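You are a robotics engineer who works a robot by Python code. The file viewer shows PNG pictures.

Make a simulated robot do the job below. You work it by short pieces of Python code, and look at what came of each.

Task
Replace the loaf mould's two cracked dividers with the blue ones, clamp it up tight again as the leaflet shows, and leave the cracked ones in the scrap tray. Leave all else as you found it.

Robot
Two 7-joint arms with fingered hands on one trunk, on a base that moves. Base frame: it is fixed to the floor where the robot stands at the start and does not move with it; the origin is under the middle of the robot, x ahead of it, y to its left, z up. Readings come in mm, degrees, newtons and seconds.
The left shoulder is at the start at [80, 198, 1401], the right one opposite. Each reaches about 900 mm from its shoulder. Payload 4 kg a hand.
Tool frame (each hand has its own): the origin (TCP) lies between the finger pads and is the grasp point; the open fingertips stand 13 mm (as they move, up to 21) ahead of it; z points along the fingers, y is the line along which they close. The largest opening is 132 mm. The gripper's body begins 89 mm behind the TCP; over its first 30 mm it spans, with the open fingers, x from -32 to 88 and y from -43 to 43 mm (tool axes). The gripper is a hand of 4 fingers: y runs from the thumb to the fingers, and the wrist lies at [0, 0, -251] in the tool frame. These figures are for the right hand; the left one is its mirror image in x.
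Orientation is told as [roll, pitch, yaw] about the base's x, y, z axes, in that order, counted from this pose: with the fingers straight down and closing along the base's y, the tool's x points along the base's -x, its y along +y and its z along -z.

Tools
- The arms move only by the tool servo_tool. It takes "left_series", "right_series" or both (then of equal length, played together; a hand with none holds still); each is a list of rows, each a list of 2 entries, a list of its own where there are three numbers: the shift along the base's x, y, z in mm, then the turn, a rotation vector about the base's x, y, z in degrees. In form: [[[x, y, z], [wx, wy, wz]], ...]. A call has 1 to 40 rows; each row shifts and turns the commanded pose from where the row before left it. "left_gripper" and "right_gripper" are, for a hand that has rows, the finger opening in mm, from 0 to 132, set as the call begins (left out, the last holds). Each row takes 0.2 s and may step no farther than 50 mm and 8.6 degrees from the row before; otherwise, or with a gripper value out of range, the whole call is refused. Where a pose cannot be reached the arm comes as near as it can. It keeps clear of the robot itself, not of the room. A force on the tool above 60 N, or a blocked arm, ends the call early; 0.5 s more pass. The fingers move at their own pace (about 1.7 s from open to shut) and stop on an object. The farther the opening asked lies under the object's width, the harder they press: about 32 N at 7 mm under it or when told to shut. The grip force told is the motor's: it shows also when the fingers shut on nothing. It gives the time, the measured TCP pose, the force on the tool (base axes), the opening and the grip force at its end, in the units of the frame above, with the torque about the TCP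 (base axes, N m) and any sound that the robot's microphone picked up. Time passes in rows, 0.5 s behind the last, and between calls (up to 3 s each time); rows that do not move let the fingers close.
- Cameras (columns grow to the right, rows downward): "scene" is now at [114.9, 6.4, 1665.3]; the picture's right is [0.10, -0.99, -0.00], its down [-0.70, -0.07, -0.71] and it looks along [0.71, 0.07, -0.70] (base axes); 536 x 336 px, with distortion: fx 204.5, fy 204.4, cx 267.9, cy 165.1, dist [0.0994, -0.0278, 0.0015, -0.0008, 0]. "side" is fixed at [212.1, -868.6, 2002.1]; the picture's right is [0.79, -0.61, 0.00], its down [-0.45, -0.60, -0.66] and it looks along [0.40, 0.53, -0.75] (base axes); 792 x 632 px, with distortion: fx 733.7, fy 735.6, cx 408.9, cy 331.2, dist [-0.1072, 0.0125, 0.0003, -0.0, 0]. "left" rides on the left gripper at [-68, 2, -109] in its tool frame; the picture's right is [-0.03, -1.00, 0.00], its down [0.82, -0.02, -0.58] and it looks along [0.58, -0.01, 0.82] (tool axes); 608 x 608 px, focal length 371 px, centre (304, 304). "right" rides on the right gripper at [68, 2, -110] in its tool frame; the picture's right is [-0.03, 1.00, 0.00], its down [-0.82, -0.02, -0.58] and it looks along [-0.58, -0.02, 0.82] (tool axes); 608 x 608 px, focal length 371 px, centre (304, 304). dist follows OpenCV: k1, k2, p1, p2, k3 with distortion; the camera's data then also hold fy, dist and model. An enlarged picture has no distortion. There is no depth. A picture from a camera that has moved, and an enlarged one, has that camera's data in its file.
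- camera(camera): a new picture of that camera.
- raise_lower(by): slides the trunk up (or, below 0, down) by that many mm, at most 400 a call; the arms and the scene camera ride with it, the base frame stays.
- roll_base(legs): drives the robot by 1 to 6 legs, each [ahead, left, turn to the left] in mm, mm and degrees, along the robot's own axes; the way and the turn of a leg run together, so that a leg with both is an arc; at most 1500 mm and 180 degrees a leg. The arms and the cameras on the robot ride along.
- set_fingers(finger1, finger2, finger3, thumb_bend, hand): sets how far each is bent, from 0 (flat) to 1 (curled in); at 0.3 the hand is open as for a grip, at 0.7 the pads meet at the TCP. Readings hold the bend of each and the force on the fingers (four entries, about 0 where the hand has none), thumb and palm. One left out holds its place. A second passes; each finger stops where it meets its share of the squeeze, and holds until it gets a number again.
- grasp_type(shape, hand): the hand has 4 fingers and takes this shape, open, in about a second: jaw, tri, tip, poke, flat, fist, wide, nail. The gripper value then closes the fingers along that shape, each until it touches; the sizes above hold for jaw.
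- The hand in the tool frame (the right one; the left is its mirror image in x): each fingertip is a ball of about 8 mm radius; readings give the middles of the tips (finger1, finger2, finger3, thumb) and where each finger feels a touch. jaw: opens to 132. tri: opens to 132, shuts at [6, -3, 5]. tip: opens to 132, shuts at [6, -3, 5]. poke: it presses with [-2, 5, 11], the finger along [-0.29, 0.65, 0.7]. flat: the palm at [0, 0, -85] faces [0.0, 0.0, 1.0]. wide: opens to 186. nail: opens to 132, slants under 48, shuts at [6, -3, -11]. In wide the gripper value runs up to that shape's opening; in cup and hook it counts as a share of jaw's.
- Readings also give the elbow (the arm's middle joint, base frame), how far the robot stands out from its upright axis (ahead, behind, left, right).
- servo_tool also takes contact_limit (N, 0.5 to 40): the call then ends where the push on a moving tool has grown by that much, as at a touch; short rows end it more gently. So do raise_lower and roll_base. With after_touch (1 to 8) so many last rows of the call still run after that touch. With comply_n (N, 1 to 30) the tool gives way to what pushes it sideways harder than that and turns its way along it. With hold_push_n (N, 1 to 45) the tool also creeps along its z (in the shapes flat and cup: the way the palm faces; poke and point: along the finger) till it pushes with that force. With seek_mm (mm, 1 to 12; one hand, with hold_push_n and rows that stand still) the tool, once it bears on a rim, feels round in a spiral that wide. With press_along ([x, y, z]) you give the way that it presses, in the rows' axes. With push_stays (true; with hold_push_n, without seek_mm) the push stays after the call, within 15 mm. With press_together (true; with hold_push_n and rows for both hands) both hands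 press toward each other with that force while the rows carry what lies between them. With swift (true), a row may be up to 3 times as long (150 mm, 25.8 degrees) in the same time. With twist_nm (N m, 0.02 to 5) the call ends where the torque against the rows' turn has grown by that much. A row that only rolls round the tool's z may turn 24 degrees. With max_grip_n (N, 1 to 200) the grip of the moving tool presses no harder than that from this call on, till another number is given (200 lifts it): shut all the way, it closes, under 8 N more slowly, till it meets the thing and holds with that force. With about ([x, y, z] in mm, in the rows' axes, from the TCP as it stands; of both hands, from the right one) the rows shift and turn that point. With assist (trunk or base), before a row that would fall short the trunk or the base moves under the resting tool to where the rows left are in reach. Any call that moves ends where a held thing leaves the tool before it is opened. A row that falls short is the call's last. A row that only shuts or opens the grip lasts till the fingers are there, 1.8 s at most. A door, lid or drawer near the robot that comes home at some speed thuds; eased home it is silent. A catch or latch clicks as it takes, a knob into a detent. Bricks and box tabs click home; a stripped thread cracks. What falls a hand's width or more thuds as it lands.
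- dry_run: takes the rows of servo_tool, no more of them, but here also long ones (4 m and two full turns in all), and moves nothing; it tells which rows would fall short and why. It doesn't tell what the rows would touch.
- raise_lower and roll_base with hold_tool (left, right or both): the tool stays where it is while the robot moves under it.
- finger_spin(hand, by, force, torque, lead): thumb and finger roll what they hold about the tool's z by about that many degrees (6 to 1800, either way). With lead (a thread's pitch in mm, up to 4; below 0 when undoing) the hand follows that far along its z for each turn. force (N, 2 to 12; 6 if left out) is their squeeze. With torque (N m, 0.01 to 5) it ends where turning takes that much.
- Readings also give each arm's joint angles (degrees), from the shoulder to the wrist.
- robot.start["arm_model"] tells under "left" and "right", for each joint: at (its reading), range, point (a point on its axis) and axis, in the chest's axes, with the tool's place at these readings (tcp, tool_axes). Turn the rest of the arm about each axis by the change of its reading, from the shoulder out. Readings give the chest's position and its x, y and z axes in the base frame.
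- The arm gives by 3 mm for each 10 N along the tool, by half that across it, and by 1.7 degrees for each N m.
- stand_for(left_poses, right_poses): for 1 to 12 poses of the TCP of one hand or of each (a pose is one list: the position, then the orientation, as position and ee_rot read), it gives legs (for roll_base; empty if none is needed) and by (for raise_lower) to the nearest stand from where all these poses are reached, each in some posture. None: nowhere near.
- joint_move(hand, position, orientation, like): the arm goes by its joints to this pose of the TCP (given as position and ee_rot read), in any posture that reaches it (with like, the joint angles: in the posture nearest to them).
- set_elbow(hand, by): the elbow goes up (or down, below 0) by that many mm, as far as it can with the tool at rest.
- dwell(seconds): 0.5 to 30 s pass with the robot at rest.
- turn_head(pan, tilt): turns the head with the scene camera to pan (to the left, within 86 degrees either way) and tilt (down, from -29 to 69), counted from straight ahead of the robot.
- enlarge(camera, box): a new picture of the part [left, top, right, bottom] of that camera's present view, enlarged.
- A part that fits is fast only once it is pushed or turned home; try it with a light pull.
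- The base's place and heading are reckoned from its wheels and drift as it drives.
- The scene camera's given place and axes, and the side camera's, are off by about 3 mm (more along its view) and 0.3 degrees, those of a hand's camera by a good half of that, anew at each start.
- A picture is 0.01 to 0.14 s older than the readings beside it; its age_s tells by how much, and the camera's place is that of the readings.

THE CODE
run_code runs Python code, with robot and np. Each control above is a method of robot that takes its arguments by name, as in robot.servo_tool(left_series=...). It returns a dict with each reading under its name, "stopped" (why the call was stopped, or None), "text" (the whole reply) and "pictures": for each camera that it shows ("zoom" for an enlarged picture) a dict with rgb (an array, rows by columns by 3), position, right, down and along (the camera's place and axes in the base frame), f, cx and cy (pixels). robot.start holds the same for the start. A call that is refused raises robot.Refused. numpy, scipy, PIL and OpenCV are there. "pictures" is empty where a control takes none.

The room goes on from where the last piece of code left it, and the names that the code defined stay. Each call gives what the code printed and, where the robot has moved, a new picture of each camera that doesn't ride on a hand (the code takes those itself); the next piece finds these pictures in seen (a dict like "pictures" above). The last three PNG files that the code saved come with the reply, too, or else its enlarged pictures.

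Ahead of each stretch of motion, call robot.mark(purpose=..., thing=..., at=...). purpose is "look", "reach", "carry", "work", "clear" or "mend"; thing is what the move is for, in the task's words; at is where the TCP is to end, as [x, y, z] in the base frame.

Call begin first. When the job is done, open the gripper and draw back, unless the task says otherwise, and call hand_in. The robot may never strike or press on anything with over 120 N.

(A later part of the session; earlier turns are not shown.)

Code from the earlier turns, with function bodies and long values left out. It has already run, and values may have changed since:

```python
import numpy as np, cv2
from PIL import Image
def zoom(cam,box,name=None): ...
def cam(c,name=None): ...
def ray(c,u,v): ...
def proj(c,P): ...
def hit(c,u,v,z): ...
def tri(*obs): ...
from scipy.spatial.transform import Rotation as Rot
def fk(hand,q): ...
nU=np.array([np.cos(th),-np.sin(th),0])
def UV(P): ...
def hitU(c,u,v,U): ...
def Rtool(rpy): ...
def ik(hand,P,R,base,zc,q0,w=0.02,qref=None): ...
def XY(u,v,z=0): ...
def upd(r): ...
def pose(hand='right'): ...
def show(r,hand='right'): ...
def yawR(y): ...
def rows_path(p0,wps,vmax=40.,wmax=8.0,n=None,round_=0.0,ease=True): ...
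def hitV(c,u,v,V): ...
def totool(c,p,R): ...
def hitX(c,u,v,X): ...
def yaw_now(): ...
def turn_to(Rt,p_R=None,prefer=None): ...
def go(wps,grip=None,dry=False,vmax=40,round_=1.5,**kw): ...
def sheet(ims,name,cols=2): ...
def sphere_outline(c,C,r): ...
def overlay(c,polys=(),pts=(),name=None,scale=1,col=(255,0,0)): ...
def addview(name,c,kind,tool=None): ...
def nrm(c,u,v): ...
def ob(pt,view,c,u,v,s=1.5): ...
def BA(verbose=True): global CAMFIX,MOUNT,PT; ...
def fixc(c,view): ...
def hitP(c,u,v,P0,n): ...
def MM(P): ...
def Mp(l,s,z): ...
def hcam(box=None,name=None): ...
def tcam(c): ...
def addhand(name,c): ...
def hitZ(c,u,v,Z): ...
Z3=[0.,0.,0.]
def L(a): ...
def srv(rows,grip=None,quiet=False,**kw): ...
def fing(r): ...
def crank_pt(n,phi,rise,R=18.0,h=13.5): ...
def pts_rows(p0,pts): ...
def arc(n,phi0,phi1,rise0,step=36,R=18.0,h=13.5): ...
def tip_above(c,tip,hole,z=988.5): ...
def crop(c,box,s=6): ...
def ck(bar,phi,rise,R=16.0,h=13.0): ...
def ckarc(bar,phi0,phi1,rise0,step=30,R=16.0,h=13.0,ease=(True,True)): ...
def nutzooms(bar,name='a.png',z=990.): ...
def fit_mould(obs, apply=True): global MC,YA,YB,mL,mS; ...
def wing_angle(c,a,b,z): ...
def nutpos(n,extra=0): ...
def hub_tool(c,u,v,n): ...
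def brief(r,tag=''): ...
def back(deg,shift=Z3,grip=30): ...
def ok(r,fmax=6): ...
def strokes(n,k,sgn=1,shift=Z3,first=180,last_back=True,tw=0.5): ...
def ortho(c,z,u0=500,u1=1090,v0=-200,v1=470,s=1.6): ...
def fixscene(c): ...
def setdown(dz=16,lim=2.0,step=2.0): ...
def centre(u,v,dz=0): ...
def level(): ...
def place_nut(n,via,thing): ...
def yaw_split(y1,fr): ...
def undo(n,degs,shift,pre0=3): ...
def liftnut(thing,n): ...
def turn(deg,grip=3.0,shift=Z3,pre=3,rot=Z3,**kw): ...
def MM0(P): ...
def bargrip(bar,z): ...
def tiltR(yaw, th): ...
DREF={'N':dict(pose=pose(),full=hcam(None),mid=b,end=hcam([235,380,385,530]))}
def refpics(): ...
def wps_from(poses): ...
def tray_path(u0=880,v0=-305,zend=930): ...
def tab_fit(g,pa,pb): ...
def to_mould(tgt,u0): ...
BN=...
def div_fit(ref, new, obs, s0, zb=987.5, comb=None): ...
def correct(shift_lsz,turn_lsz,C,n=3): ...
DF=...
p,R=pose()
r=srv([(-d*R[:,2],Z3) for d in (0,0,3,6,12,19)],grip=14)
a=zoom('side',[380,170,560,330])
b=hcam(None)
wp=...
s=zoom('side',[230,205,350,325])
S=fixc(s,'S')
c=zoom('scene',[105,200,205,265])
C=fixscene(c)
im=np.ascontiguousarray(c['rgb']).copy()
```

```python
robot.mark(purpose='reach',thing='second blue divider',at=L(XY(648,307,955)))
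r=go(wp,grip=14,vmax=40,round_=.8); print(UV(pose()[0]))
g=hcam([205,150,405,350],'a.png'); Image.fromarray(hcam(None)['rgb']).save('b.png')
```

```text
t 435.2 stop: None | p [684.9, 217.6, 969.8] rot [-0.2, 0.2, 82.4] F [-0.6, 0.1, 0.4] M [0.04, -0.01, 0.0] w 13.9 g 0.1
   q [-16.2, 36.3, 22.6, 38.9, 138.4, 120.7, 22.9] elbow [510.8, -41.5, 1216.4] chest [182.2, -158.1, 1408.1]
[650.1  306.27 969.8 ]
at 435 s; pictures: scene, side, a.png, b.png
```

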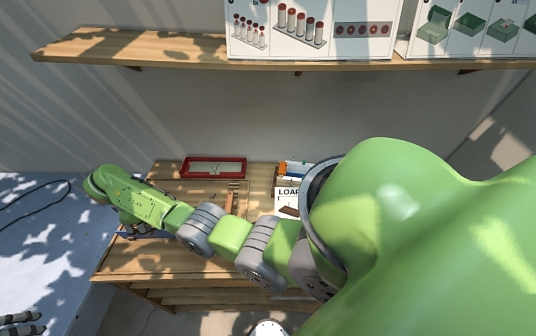

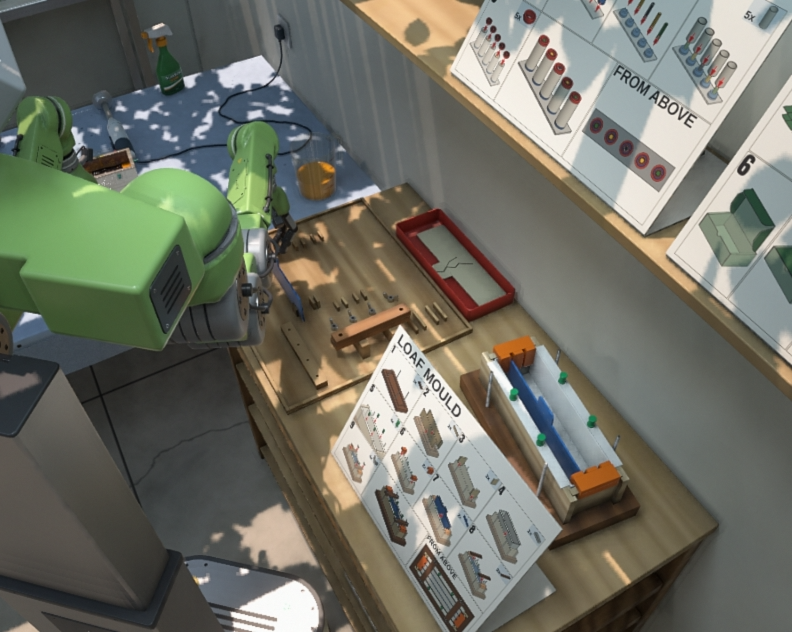

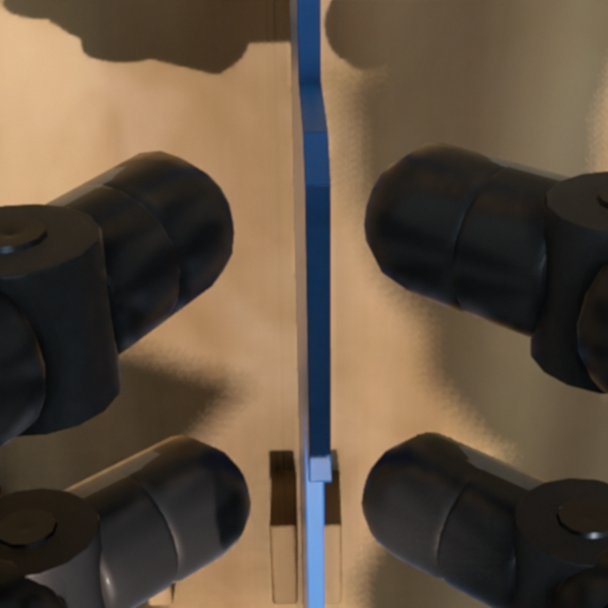

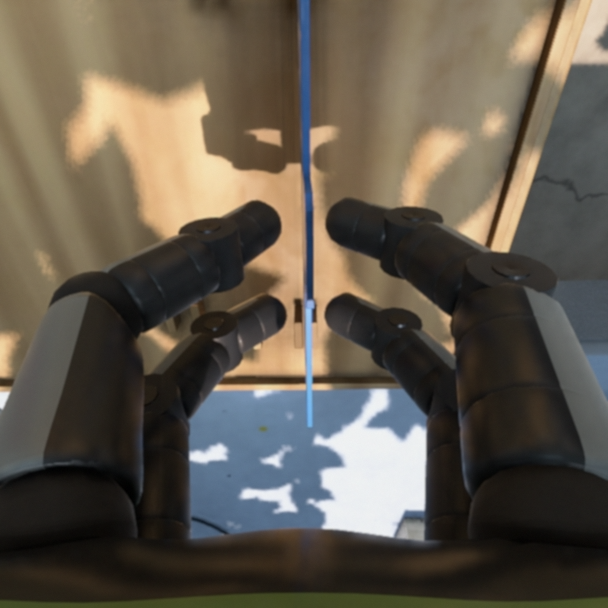

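```python
g2=hcam([270,190,350,320],'a.png')
for pb in [(320,457),(320,480)]:
    a,b=tab_fit(g,(317,185),pb); print(pb,a,b)
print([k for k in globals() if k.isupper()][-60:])
print(DREF.keys(), type(DREF['F']))
```

```text
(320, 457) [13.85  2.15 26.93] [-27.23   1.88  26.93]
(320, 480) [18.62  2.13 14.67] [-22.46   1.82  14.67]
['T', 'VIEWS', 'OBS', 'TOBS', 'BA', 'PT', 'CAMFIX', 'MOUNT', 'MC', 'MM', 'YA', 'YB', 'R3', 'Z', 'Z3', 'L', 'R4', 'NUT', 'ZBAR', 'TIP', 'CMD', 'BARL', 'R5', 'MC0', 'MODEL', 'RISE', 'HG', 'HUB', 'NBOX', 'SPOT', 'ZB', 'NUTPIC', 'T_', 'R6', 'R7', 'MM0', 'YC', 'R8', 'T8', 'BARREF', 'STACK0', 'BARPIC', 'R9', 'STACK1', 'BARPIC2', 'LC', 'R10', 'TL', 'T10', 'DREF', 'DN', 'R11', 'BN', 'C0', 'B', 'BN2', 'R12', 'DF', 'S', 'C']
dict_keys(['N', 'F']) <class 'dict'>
at 435 s; pictures: a.png
```

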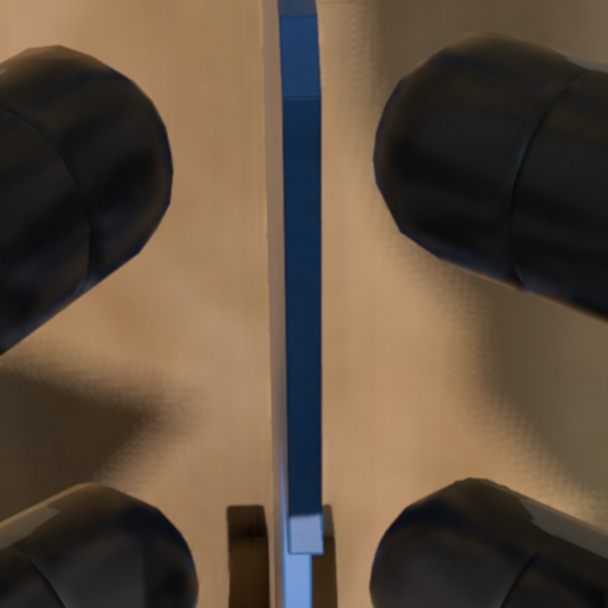

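```python
a,b=tab_fit(g,(317,185),(320,480.5)); p,R=pose()
d=R@np.array([a[0]-20.2,(a[1]+b[1])/2-.2,a[2]-0.3]); print(d)
lv=level()
r=srv([(d*.4,lv*.5),(d*.4,lv*.5),(d*.2,Z3)],quiet=True); brief(r)
r=srv([(Z3,Z3)]*2,grip=0,max_grip_n=16,quiet=True); brief(r); print(UV(pose()[0]))
g=hcam([205,150,405,350],'a.png')
```

```text
[ -1.52   1.65 -14.14]
 t 436.1 stop None [ 590.15 -340.47  955.3 ] yaw 82.5 F [0.3, 1.1, 0.2] Mz 0.02 w 13.9 ff [0.0, 0.0, 0.1, 0.1] y [14.6, 15.7, -15.3, -15.1] []
 t 437.9 stop None [ 589.16 -342.48  955.9 ] yaw 82.3 F [0.1, 0.9, 0.1] Mz -0.07 w 0.6 ff [14.4, 13.5, 15.1, 13.2] y [7.5, 6.2, -7.4, -6.6] []
[646.25 307.98 955.9 ]
at 438 s; pictures: scene, side, a.png
```

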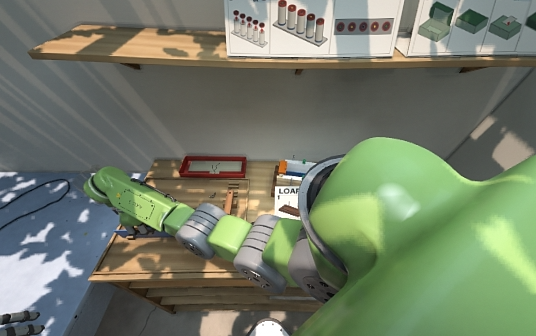

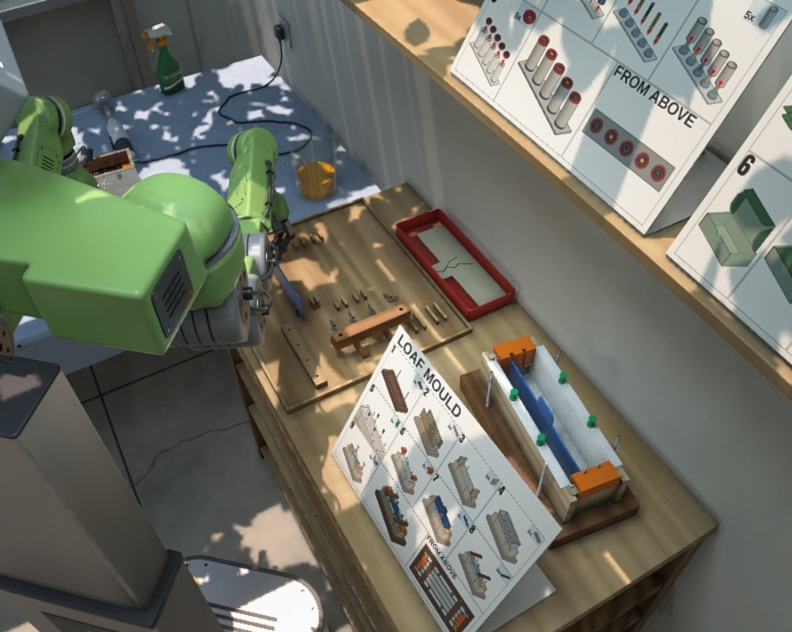

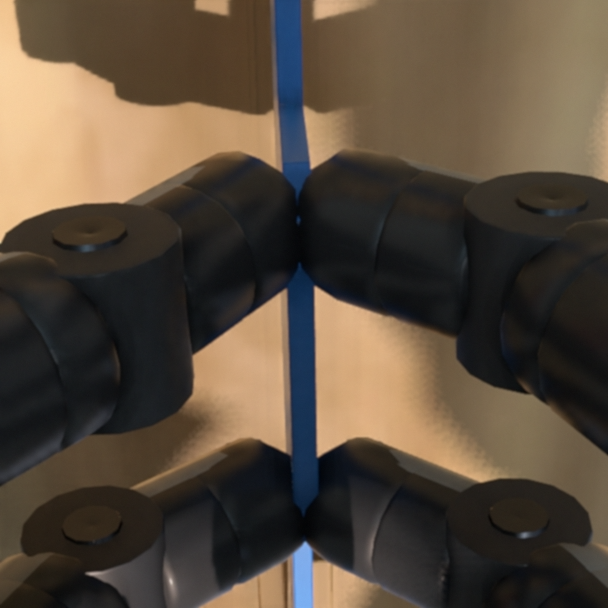

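```python
f=hcam(None); e=hcam([235,330,385,480]); t=hcam([205,0,405,200])
sheet([f['rgb'],BN['full']['rgb'],DF['full']['rgb']],'a.png',3)
sheet([e['rgb'],BN['end']['rgb'],DF['end']['rgb']],'b.png',3)
def cr(c): return np.array(Image.fromarray(c['rgb']).crop((245,170,365,350)).resize((480,720),Image.BICUBIC))
sheet([cr(f),cr(BN['full']),cr(DF['full'])],'c.png',3)
```

```text
at 438 s; pictures: a.png, b.png, c.png
```

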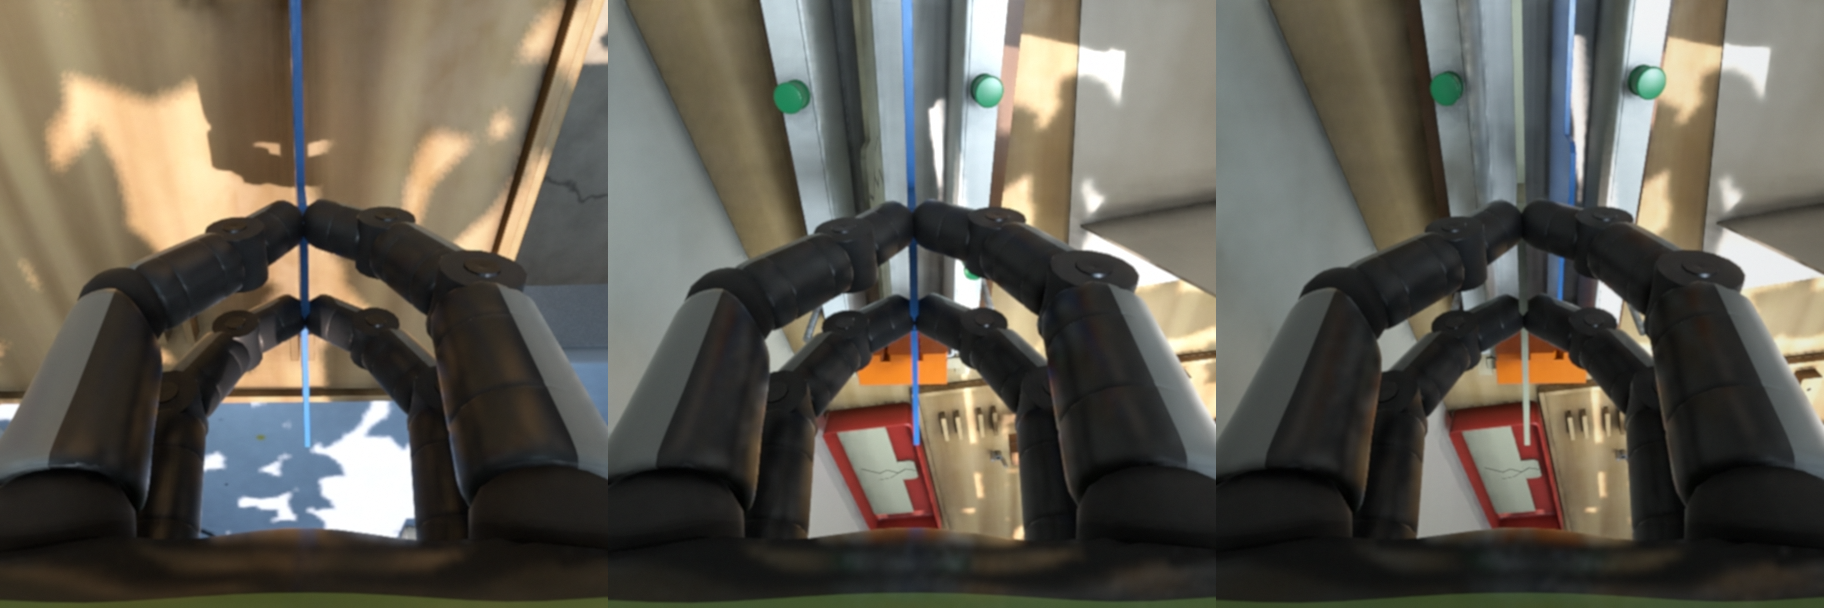

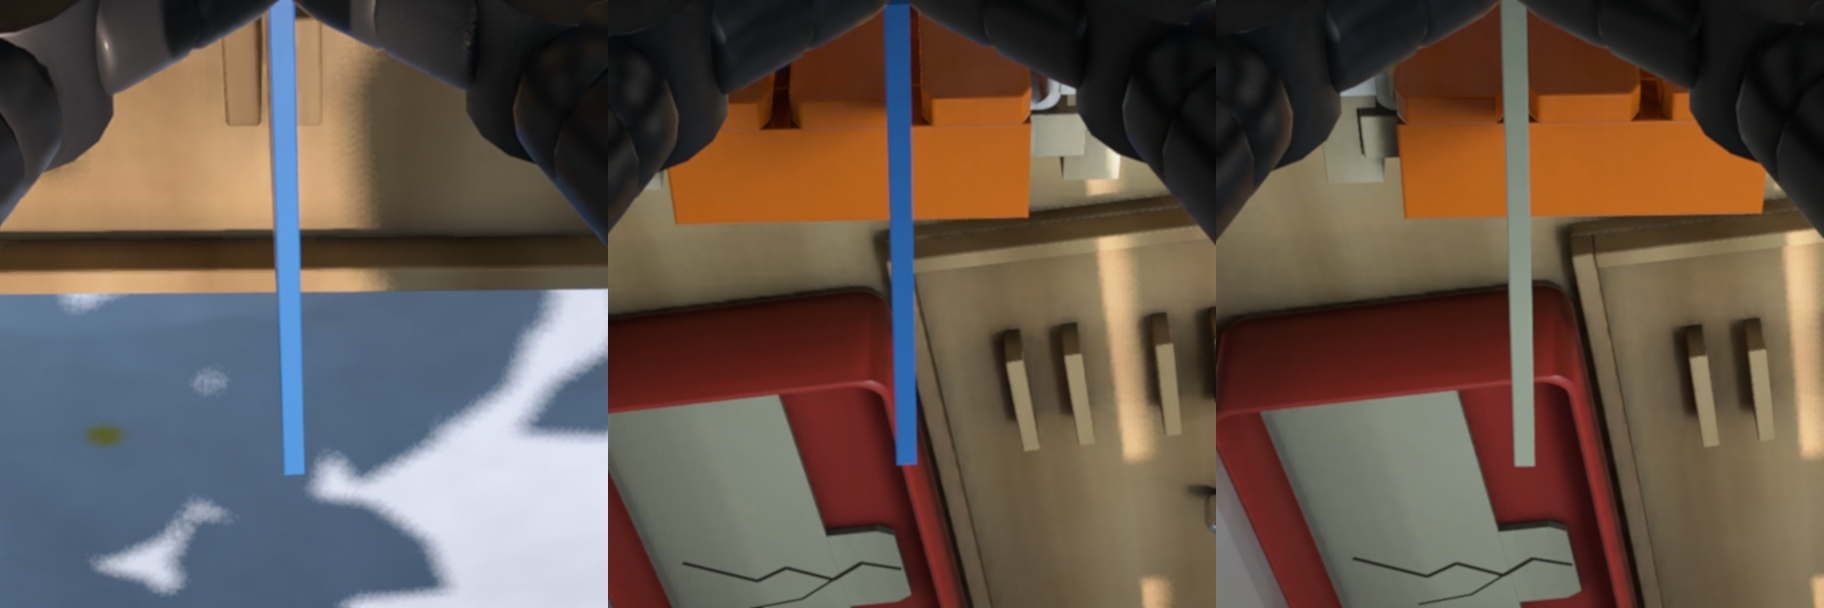

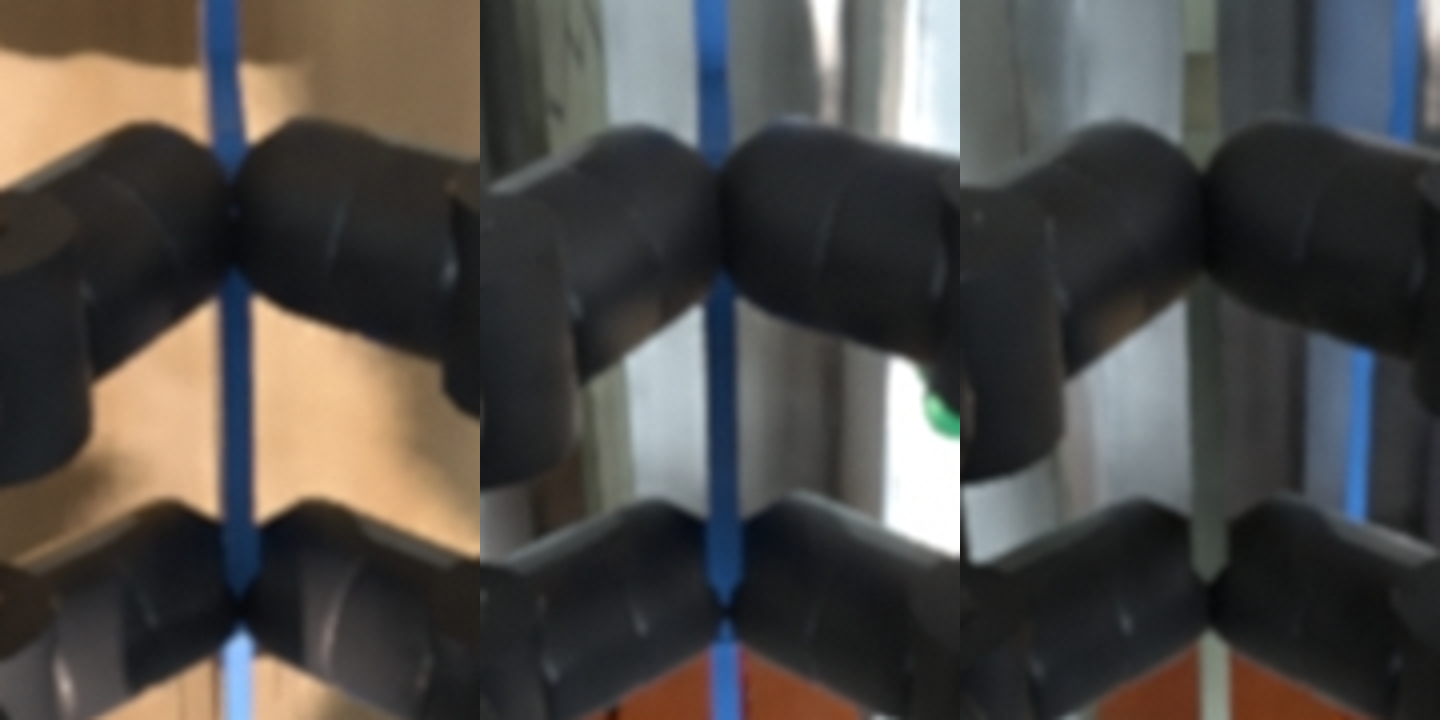

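```python
tgt=Mp(0,14.3,1084)
robot.mark(purpose='carry',thing='second blue divider',at=L(Mp(0,14.3,990)))
r=srv([((0,0,d),Z3) for d in (2,4,8,12)],quiet=True); brief(r)
wp=to_mould(tgt,648)
if ok(r) and go(wp,dry=True,vmax=34,round_=.8):
    r=go(wp,vmax=34,round_=.8); brief(r)
    BF=refpics()
    sheet([DF['sR']['rgb'],BF['sR']['rgb'],DF['sL']['rgb'],BF['sL']['rgb']],'a.png',2)
    sheet([DF['end']['rgb'],BF['end']['rgb'],DF['full']['rgb'],BF['full']['rgb']],'b.png',2)
    def crh(d): return np.array(Image.fromarray(d['hL']['rgb']).crop((180,60,400,280)).resize((660,660),Image.BICUBIC))
    sheet([crh(DF),crh(BF)],'c.png',2)
```

```text
t 439.2 stop None [ 591.26 -343.49  981.6 ] yaw 82.3 F [-0.3, 0.3, -0.5] Mz 0.02 w 0.5 ff [14.3, 14.4, 14.6, 13.9] y [6.4, 7.2, -6.2, -6.6] []
every row is in reach
t 445.4 stop: None | p [862.0, -447.4, 1083.6] rot [-0.1, -0.3, 74.2] F [0.1, -0.8, -0.7] M [-0.02, 0.0, -0.03] w 0.7 g 15.9
   q [61.6, 18.9, 65.4, 24.6, 126.6, 139.8, -59.0] elbow [579.2, -340.2, 1271.3] chest [183.5, -161.9, 1410.7]
 t 445.4 stop None [  -2.22   15.41 1083.6 ] yaw 74.2 F [0.1, -0.8, -0.7] Mz -0.03 w 0.7 ff [14.3, 14.0, 14.1, 14.2] y [6.4, 7.2, -6.2, -5.8] []
at 445 s; pictures: scene, side, a.png, b.png, c.png
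```

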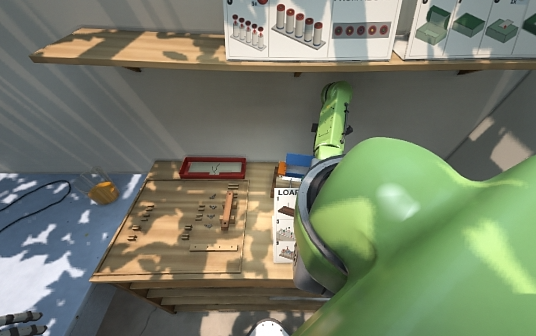

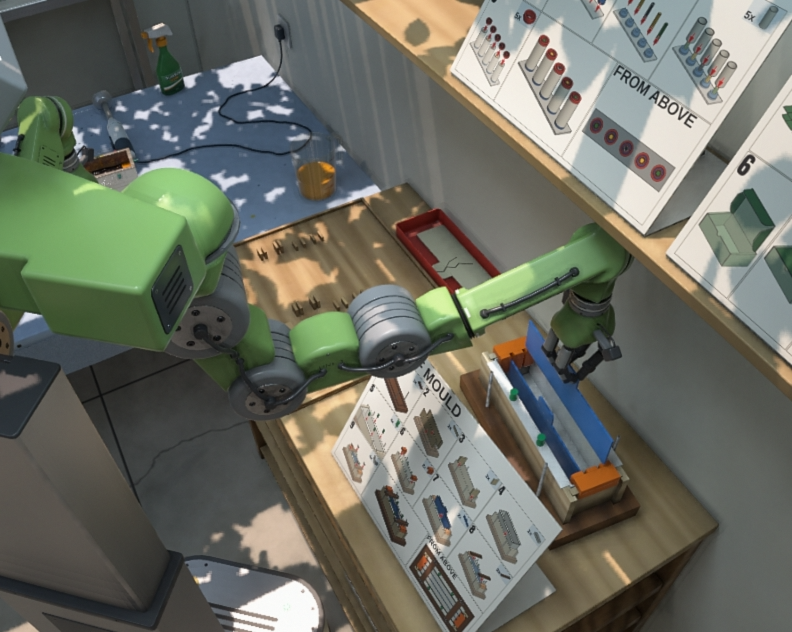

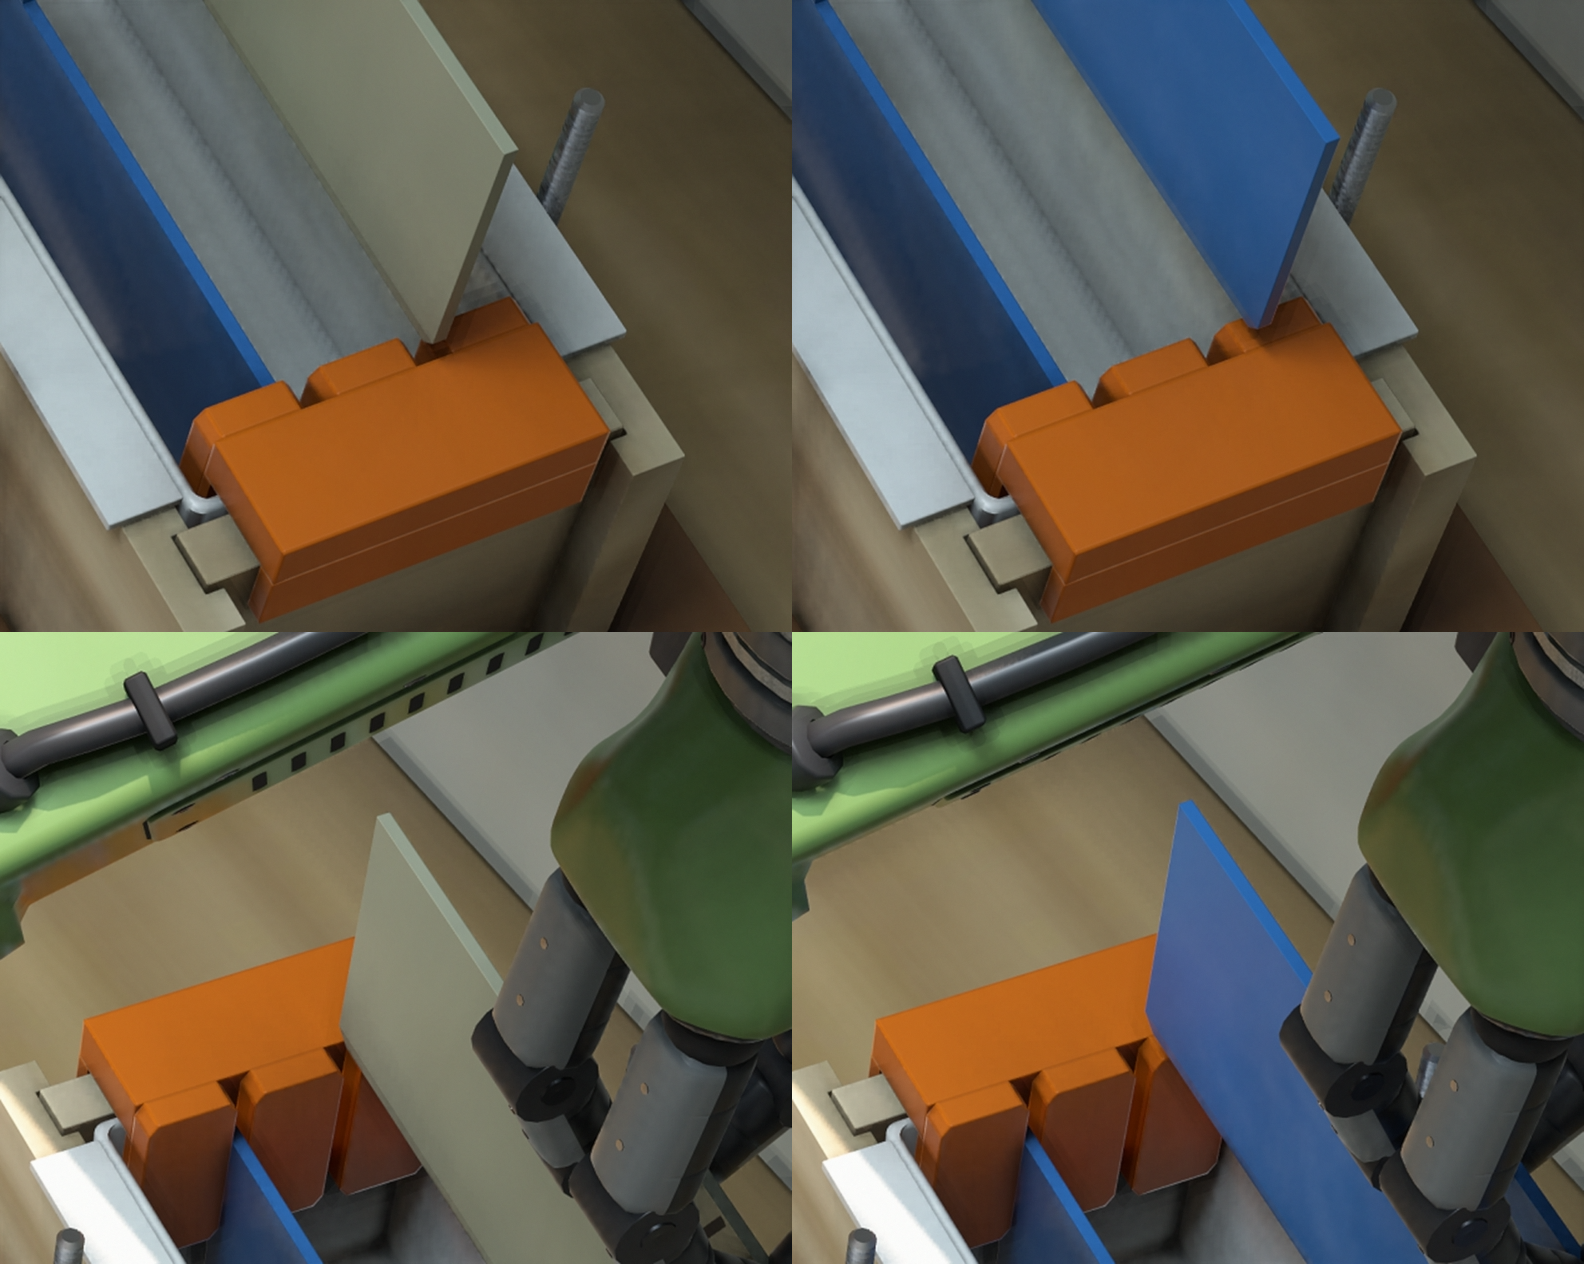

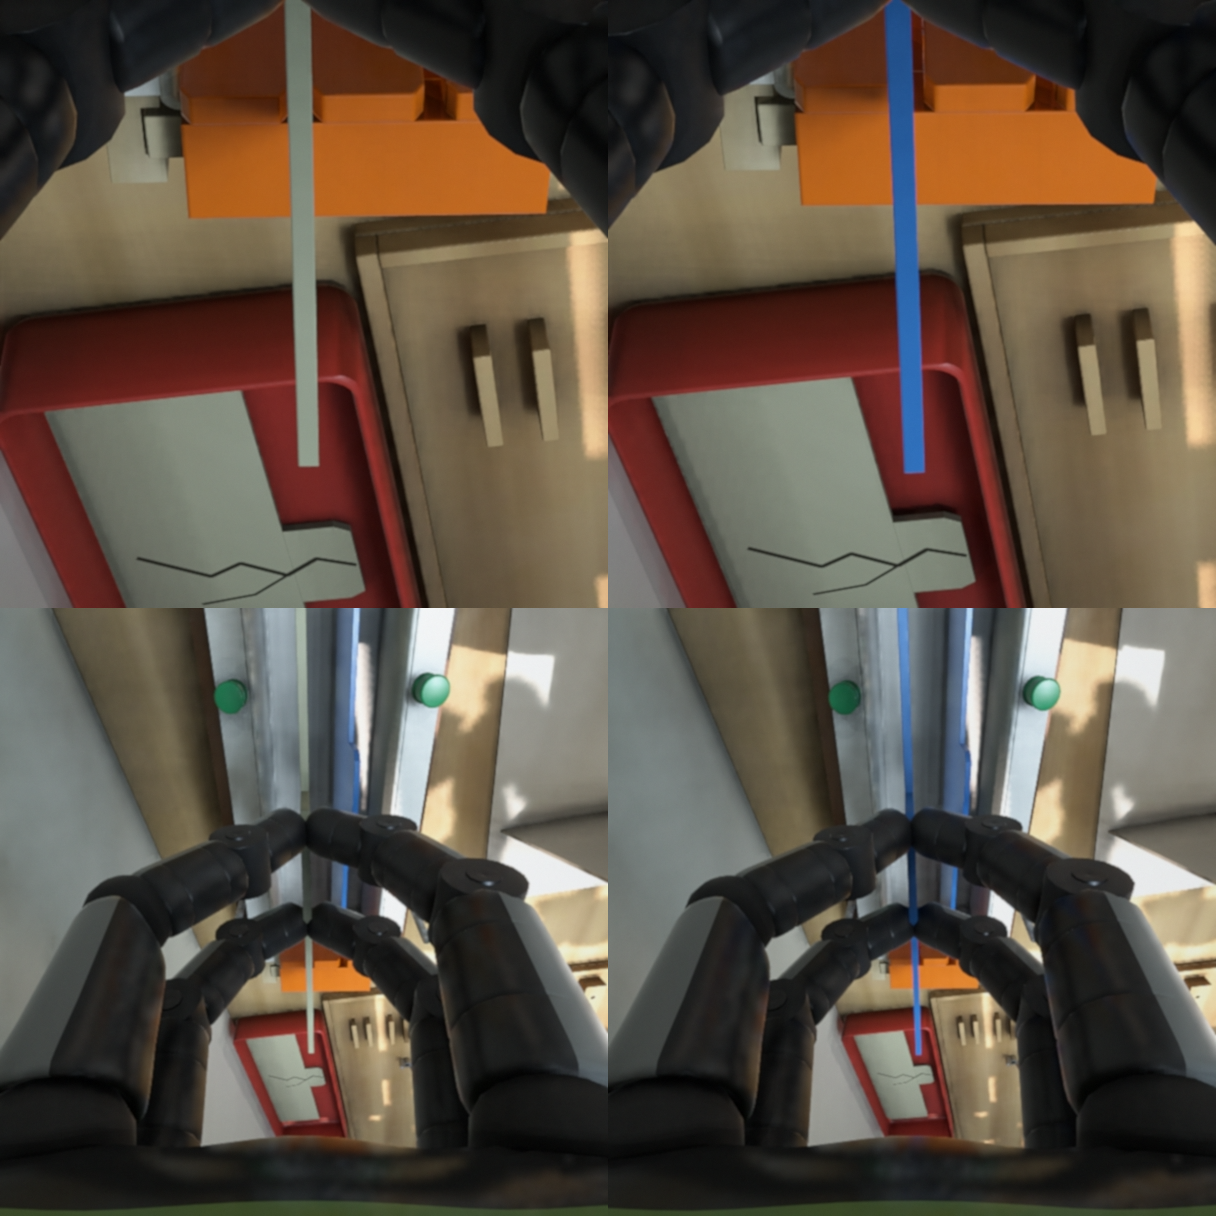

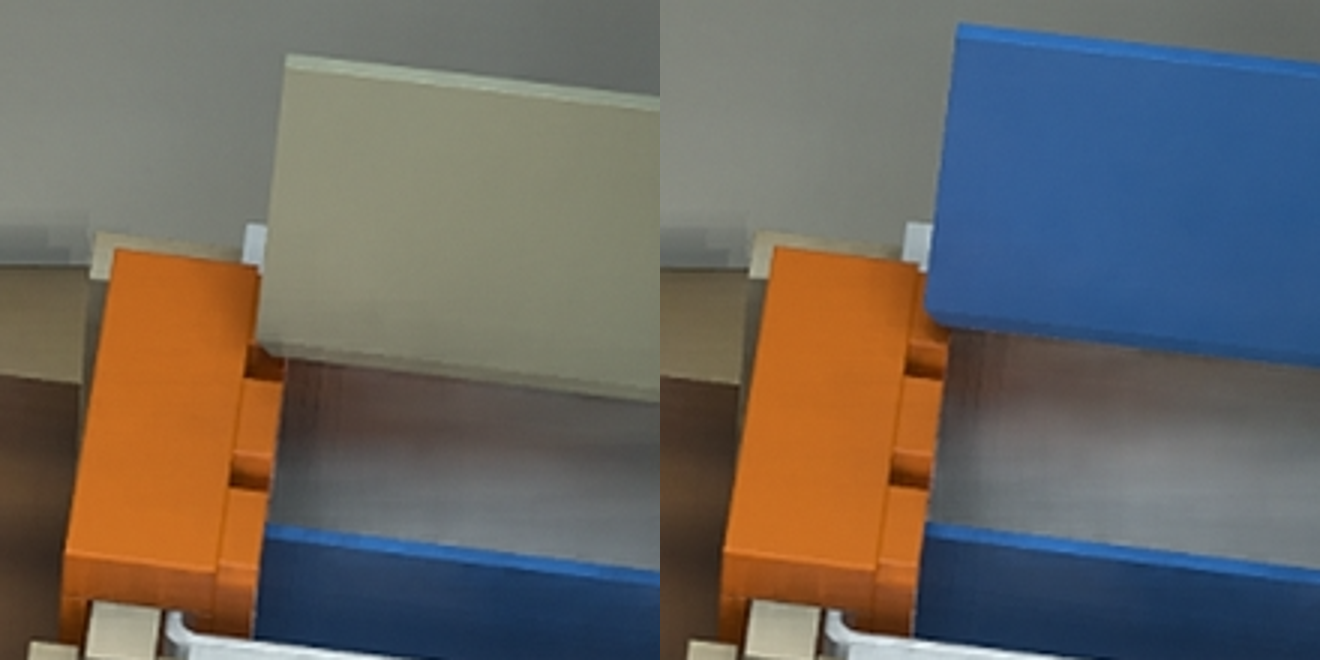

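```python
obs=[('sR','TR',(510,153),(540,141)),('sR','BR',(434,343),(470,327)),('sL','TL',(385,183),(395,169)),('sL','BL',(340,398),(353,381)),
     ('hL','TL',np.array((286,55))/3,np.array((299,26))/3),('hL','BL',np.array((256,343))/3,np.array((266,313))/3)]
x,C0,B=div_fit(DF,BF,obs,13.5)
print(MM(DF['pose'][0]),MM(BF['pose'][0]))
print(np.degrees(Rot.from_matrix(BF['pose'][1]@DF['pose'][1].T).as_rotvec())@B)
```

```text
offset l,s,z [-1.52  3.07  4.87] turn about l,s,z [-1.23  0.49  0.91] res mm [ 0.3 -0.  -0.3 -0.  -0.1 -0.1  0.2  0.   0.1  0.3 -0.  -0.2]
[  -0.09   14.49 1081.1 ] [  -2.22   15.41 1083.6 ]
[-0.3  0.4  0.5]
at 445 s; pictures: none, as the robot has not moved
```

```python
r=correct(-x[:3],-x[3:]*np.array([.8,.9,.9]),C0+B@x[:3])
BF2=refpics()
sheet([DF['sR']['rgb'],BF2['sR']['rgb'],DF['sL']['rgb'],BF2['sL']['rgb']],'a.png',2)
sheet([DF['end']['rgb'],BF2['end']['rgb']],'b.png',2)
sheet([crh(DF),crh(BF2)],'c.png',2)
```

```text
t 446.3 stop None [  -0.19   13.06 1078.6 ] yaw 73.5 F [-0.4, 1.1, 0.0] Mz 0.02 w 0.7 ff [14.3, 14.0, 14.1, 14.1] y [6.4, 7.2, -6.2, -5.8] []
at 446 s; pictures: scene, side, a.png, b.png, c.png
```

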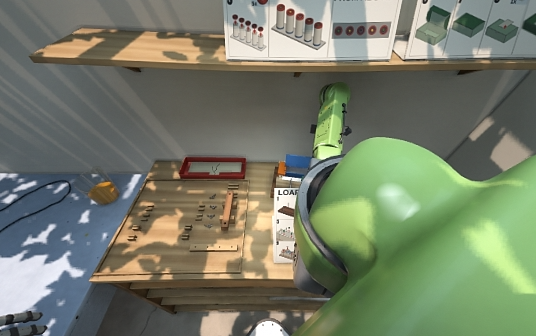

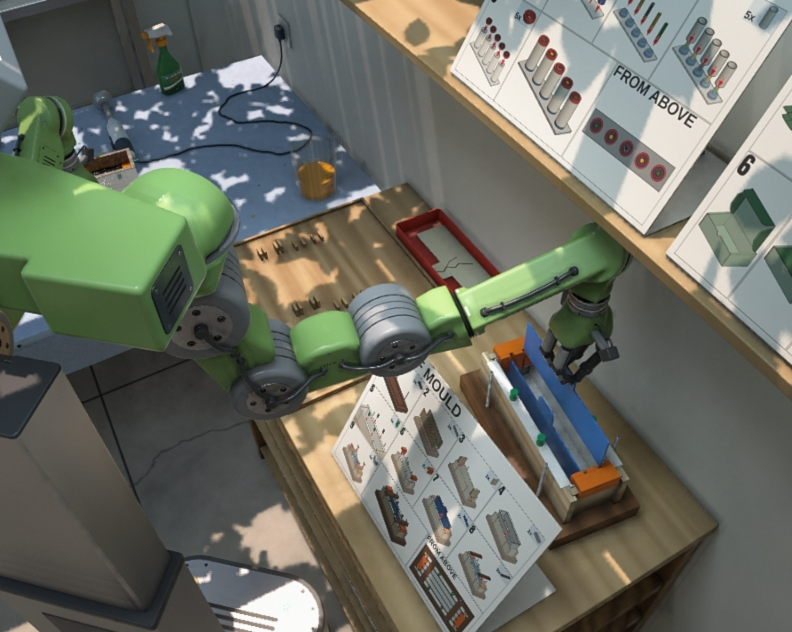

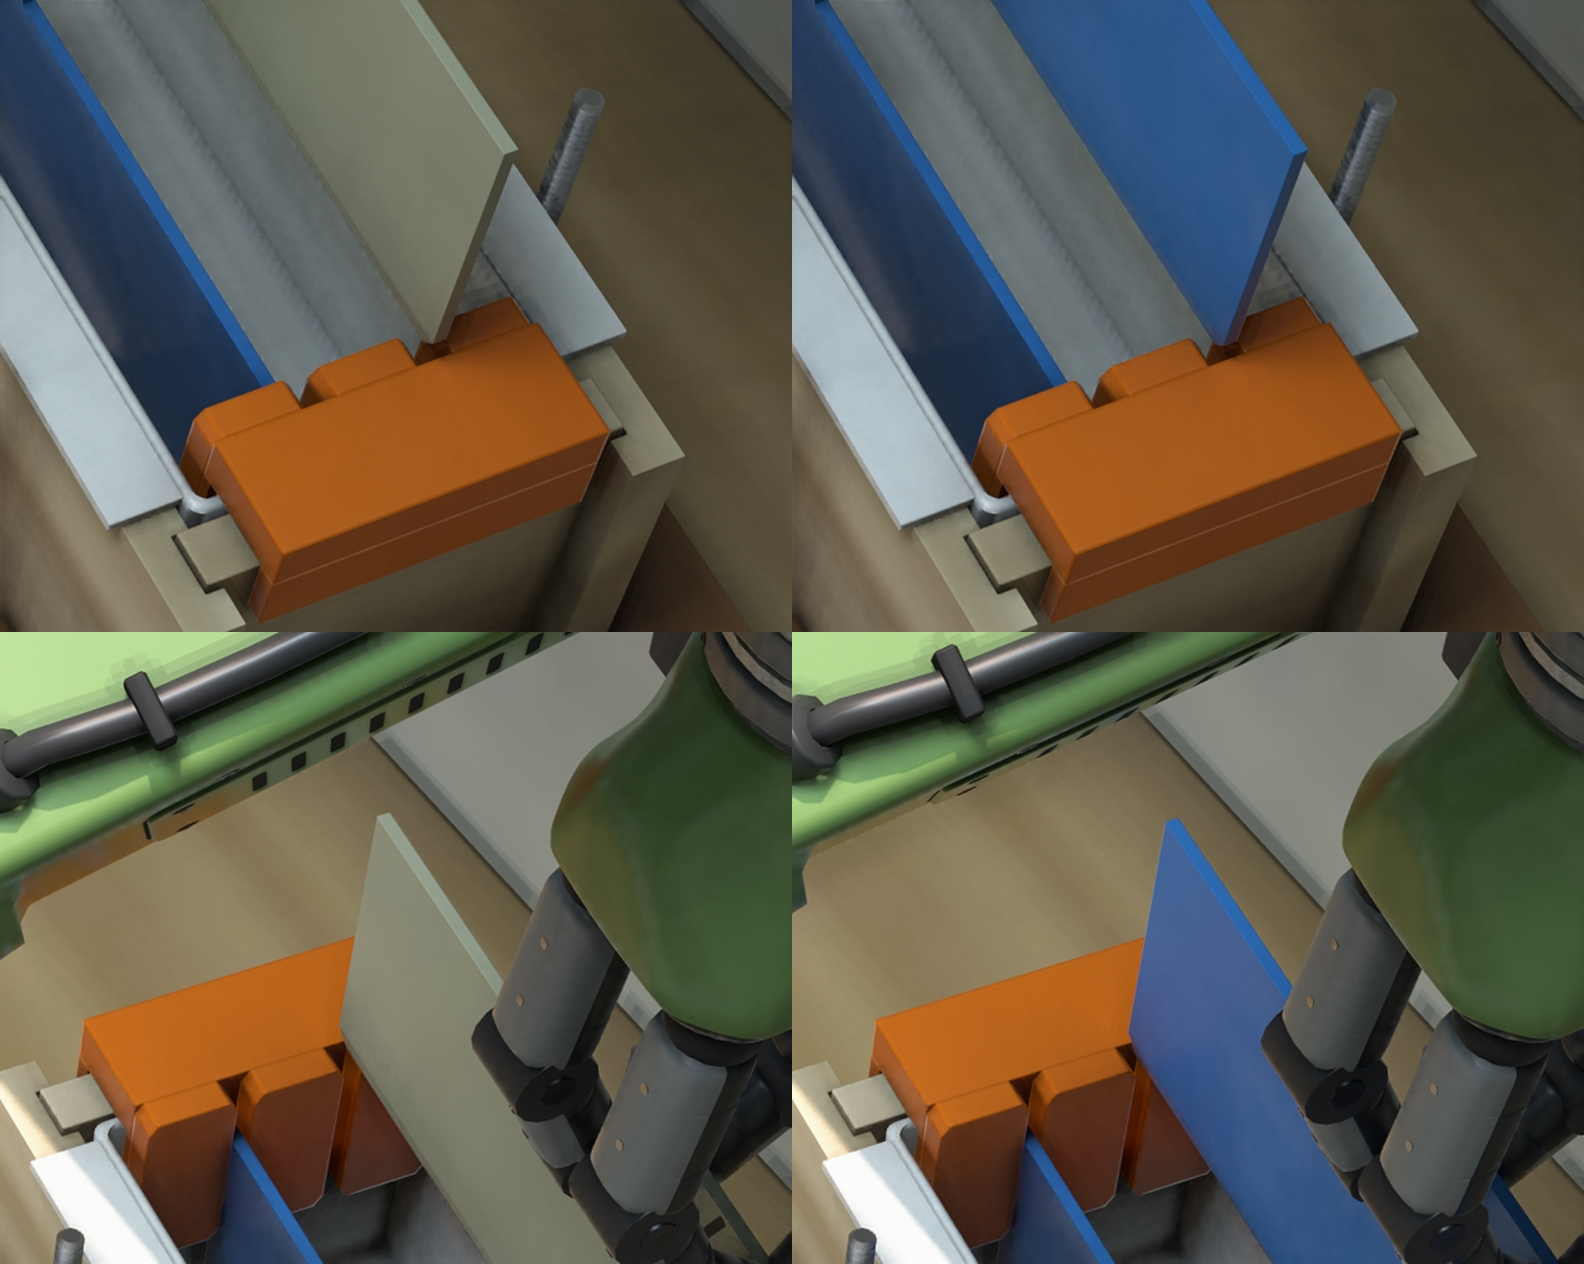

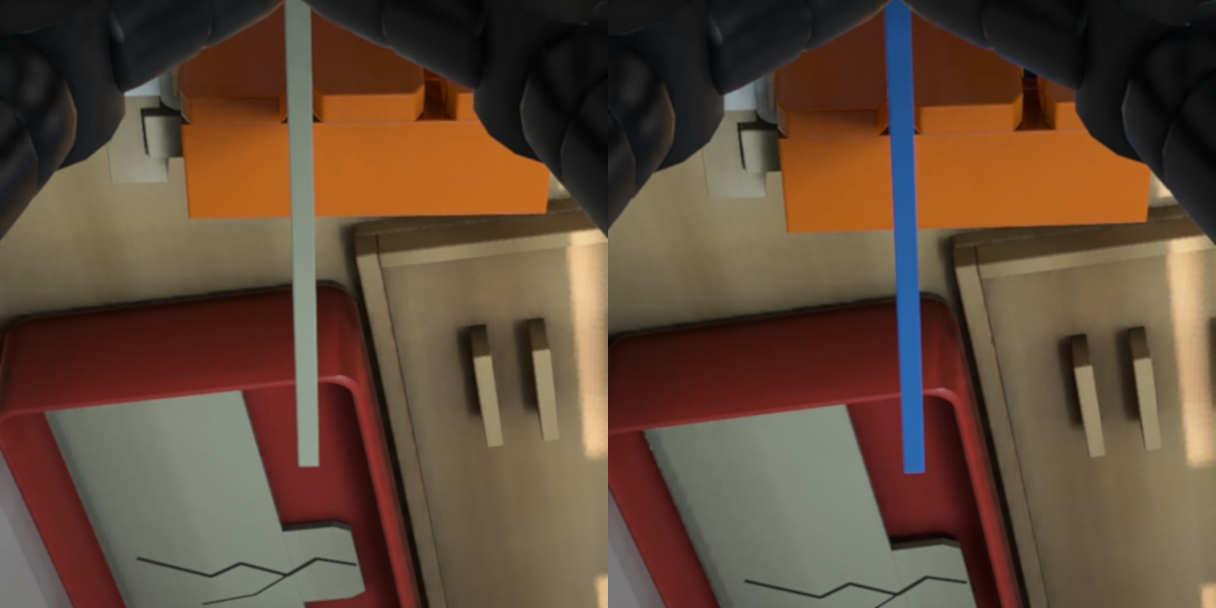

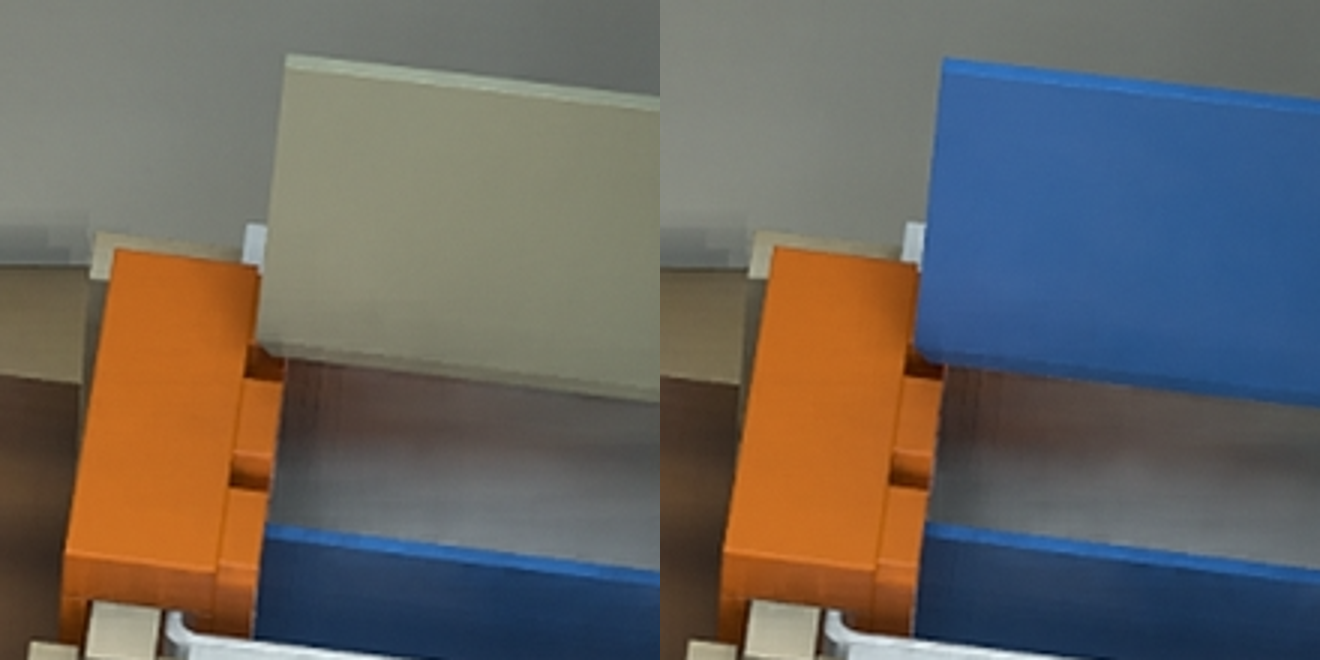

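```python
r=srv([((0,0,-d),Z3) for d in [3,3,4]+[5]*15+[3,2,1.5]],contact_limit=4); brief(r)
a=zoom('side',[450,310,660,530]); Image.fromarray(a['rgb']).save('a.png'); Image.fromarray(hcam(None)['rgb']).save('b.png')
```

```text
t 451.3 stop: stopped in row 21 (right hand): the force on the tool changed by as much as was asked; the commanded pose now lies on the row's line, as far along as the tool got | p [860.7, -444.2, 989.8] rot [1.2, 0.3, 73.3] F [-0.2, -0.1, 1.8] M [0.09, -0.01, -0.01] w 0.9 g 16.1
   q [61.0, 17.9, 51.1, 31.3, 134.9, 126.5, -48.8] elbow [575.6, -335.5, 1222.5] chest [183.5, -162.0, 1410.7]
 t 451.3 stop stopped in row 21 (right hand): the force on the tool changed by as much as was asked; the commanded pose now lies on the row's line, as far along as the tool got [  0.49  13.28 989.8 ] yaw 73.3 F [-0.2, -0.1, 1.8] Mz -0.01 w 0.9 ff [15.5, 13.9, 14.1, 15.1] y [6.4, 6.6, -6.2, -5.8] []
at 451 s; pictures: scene, side, a.png, b.png
```

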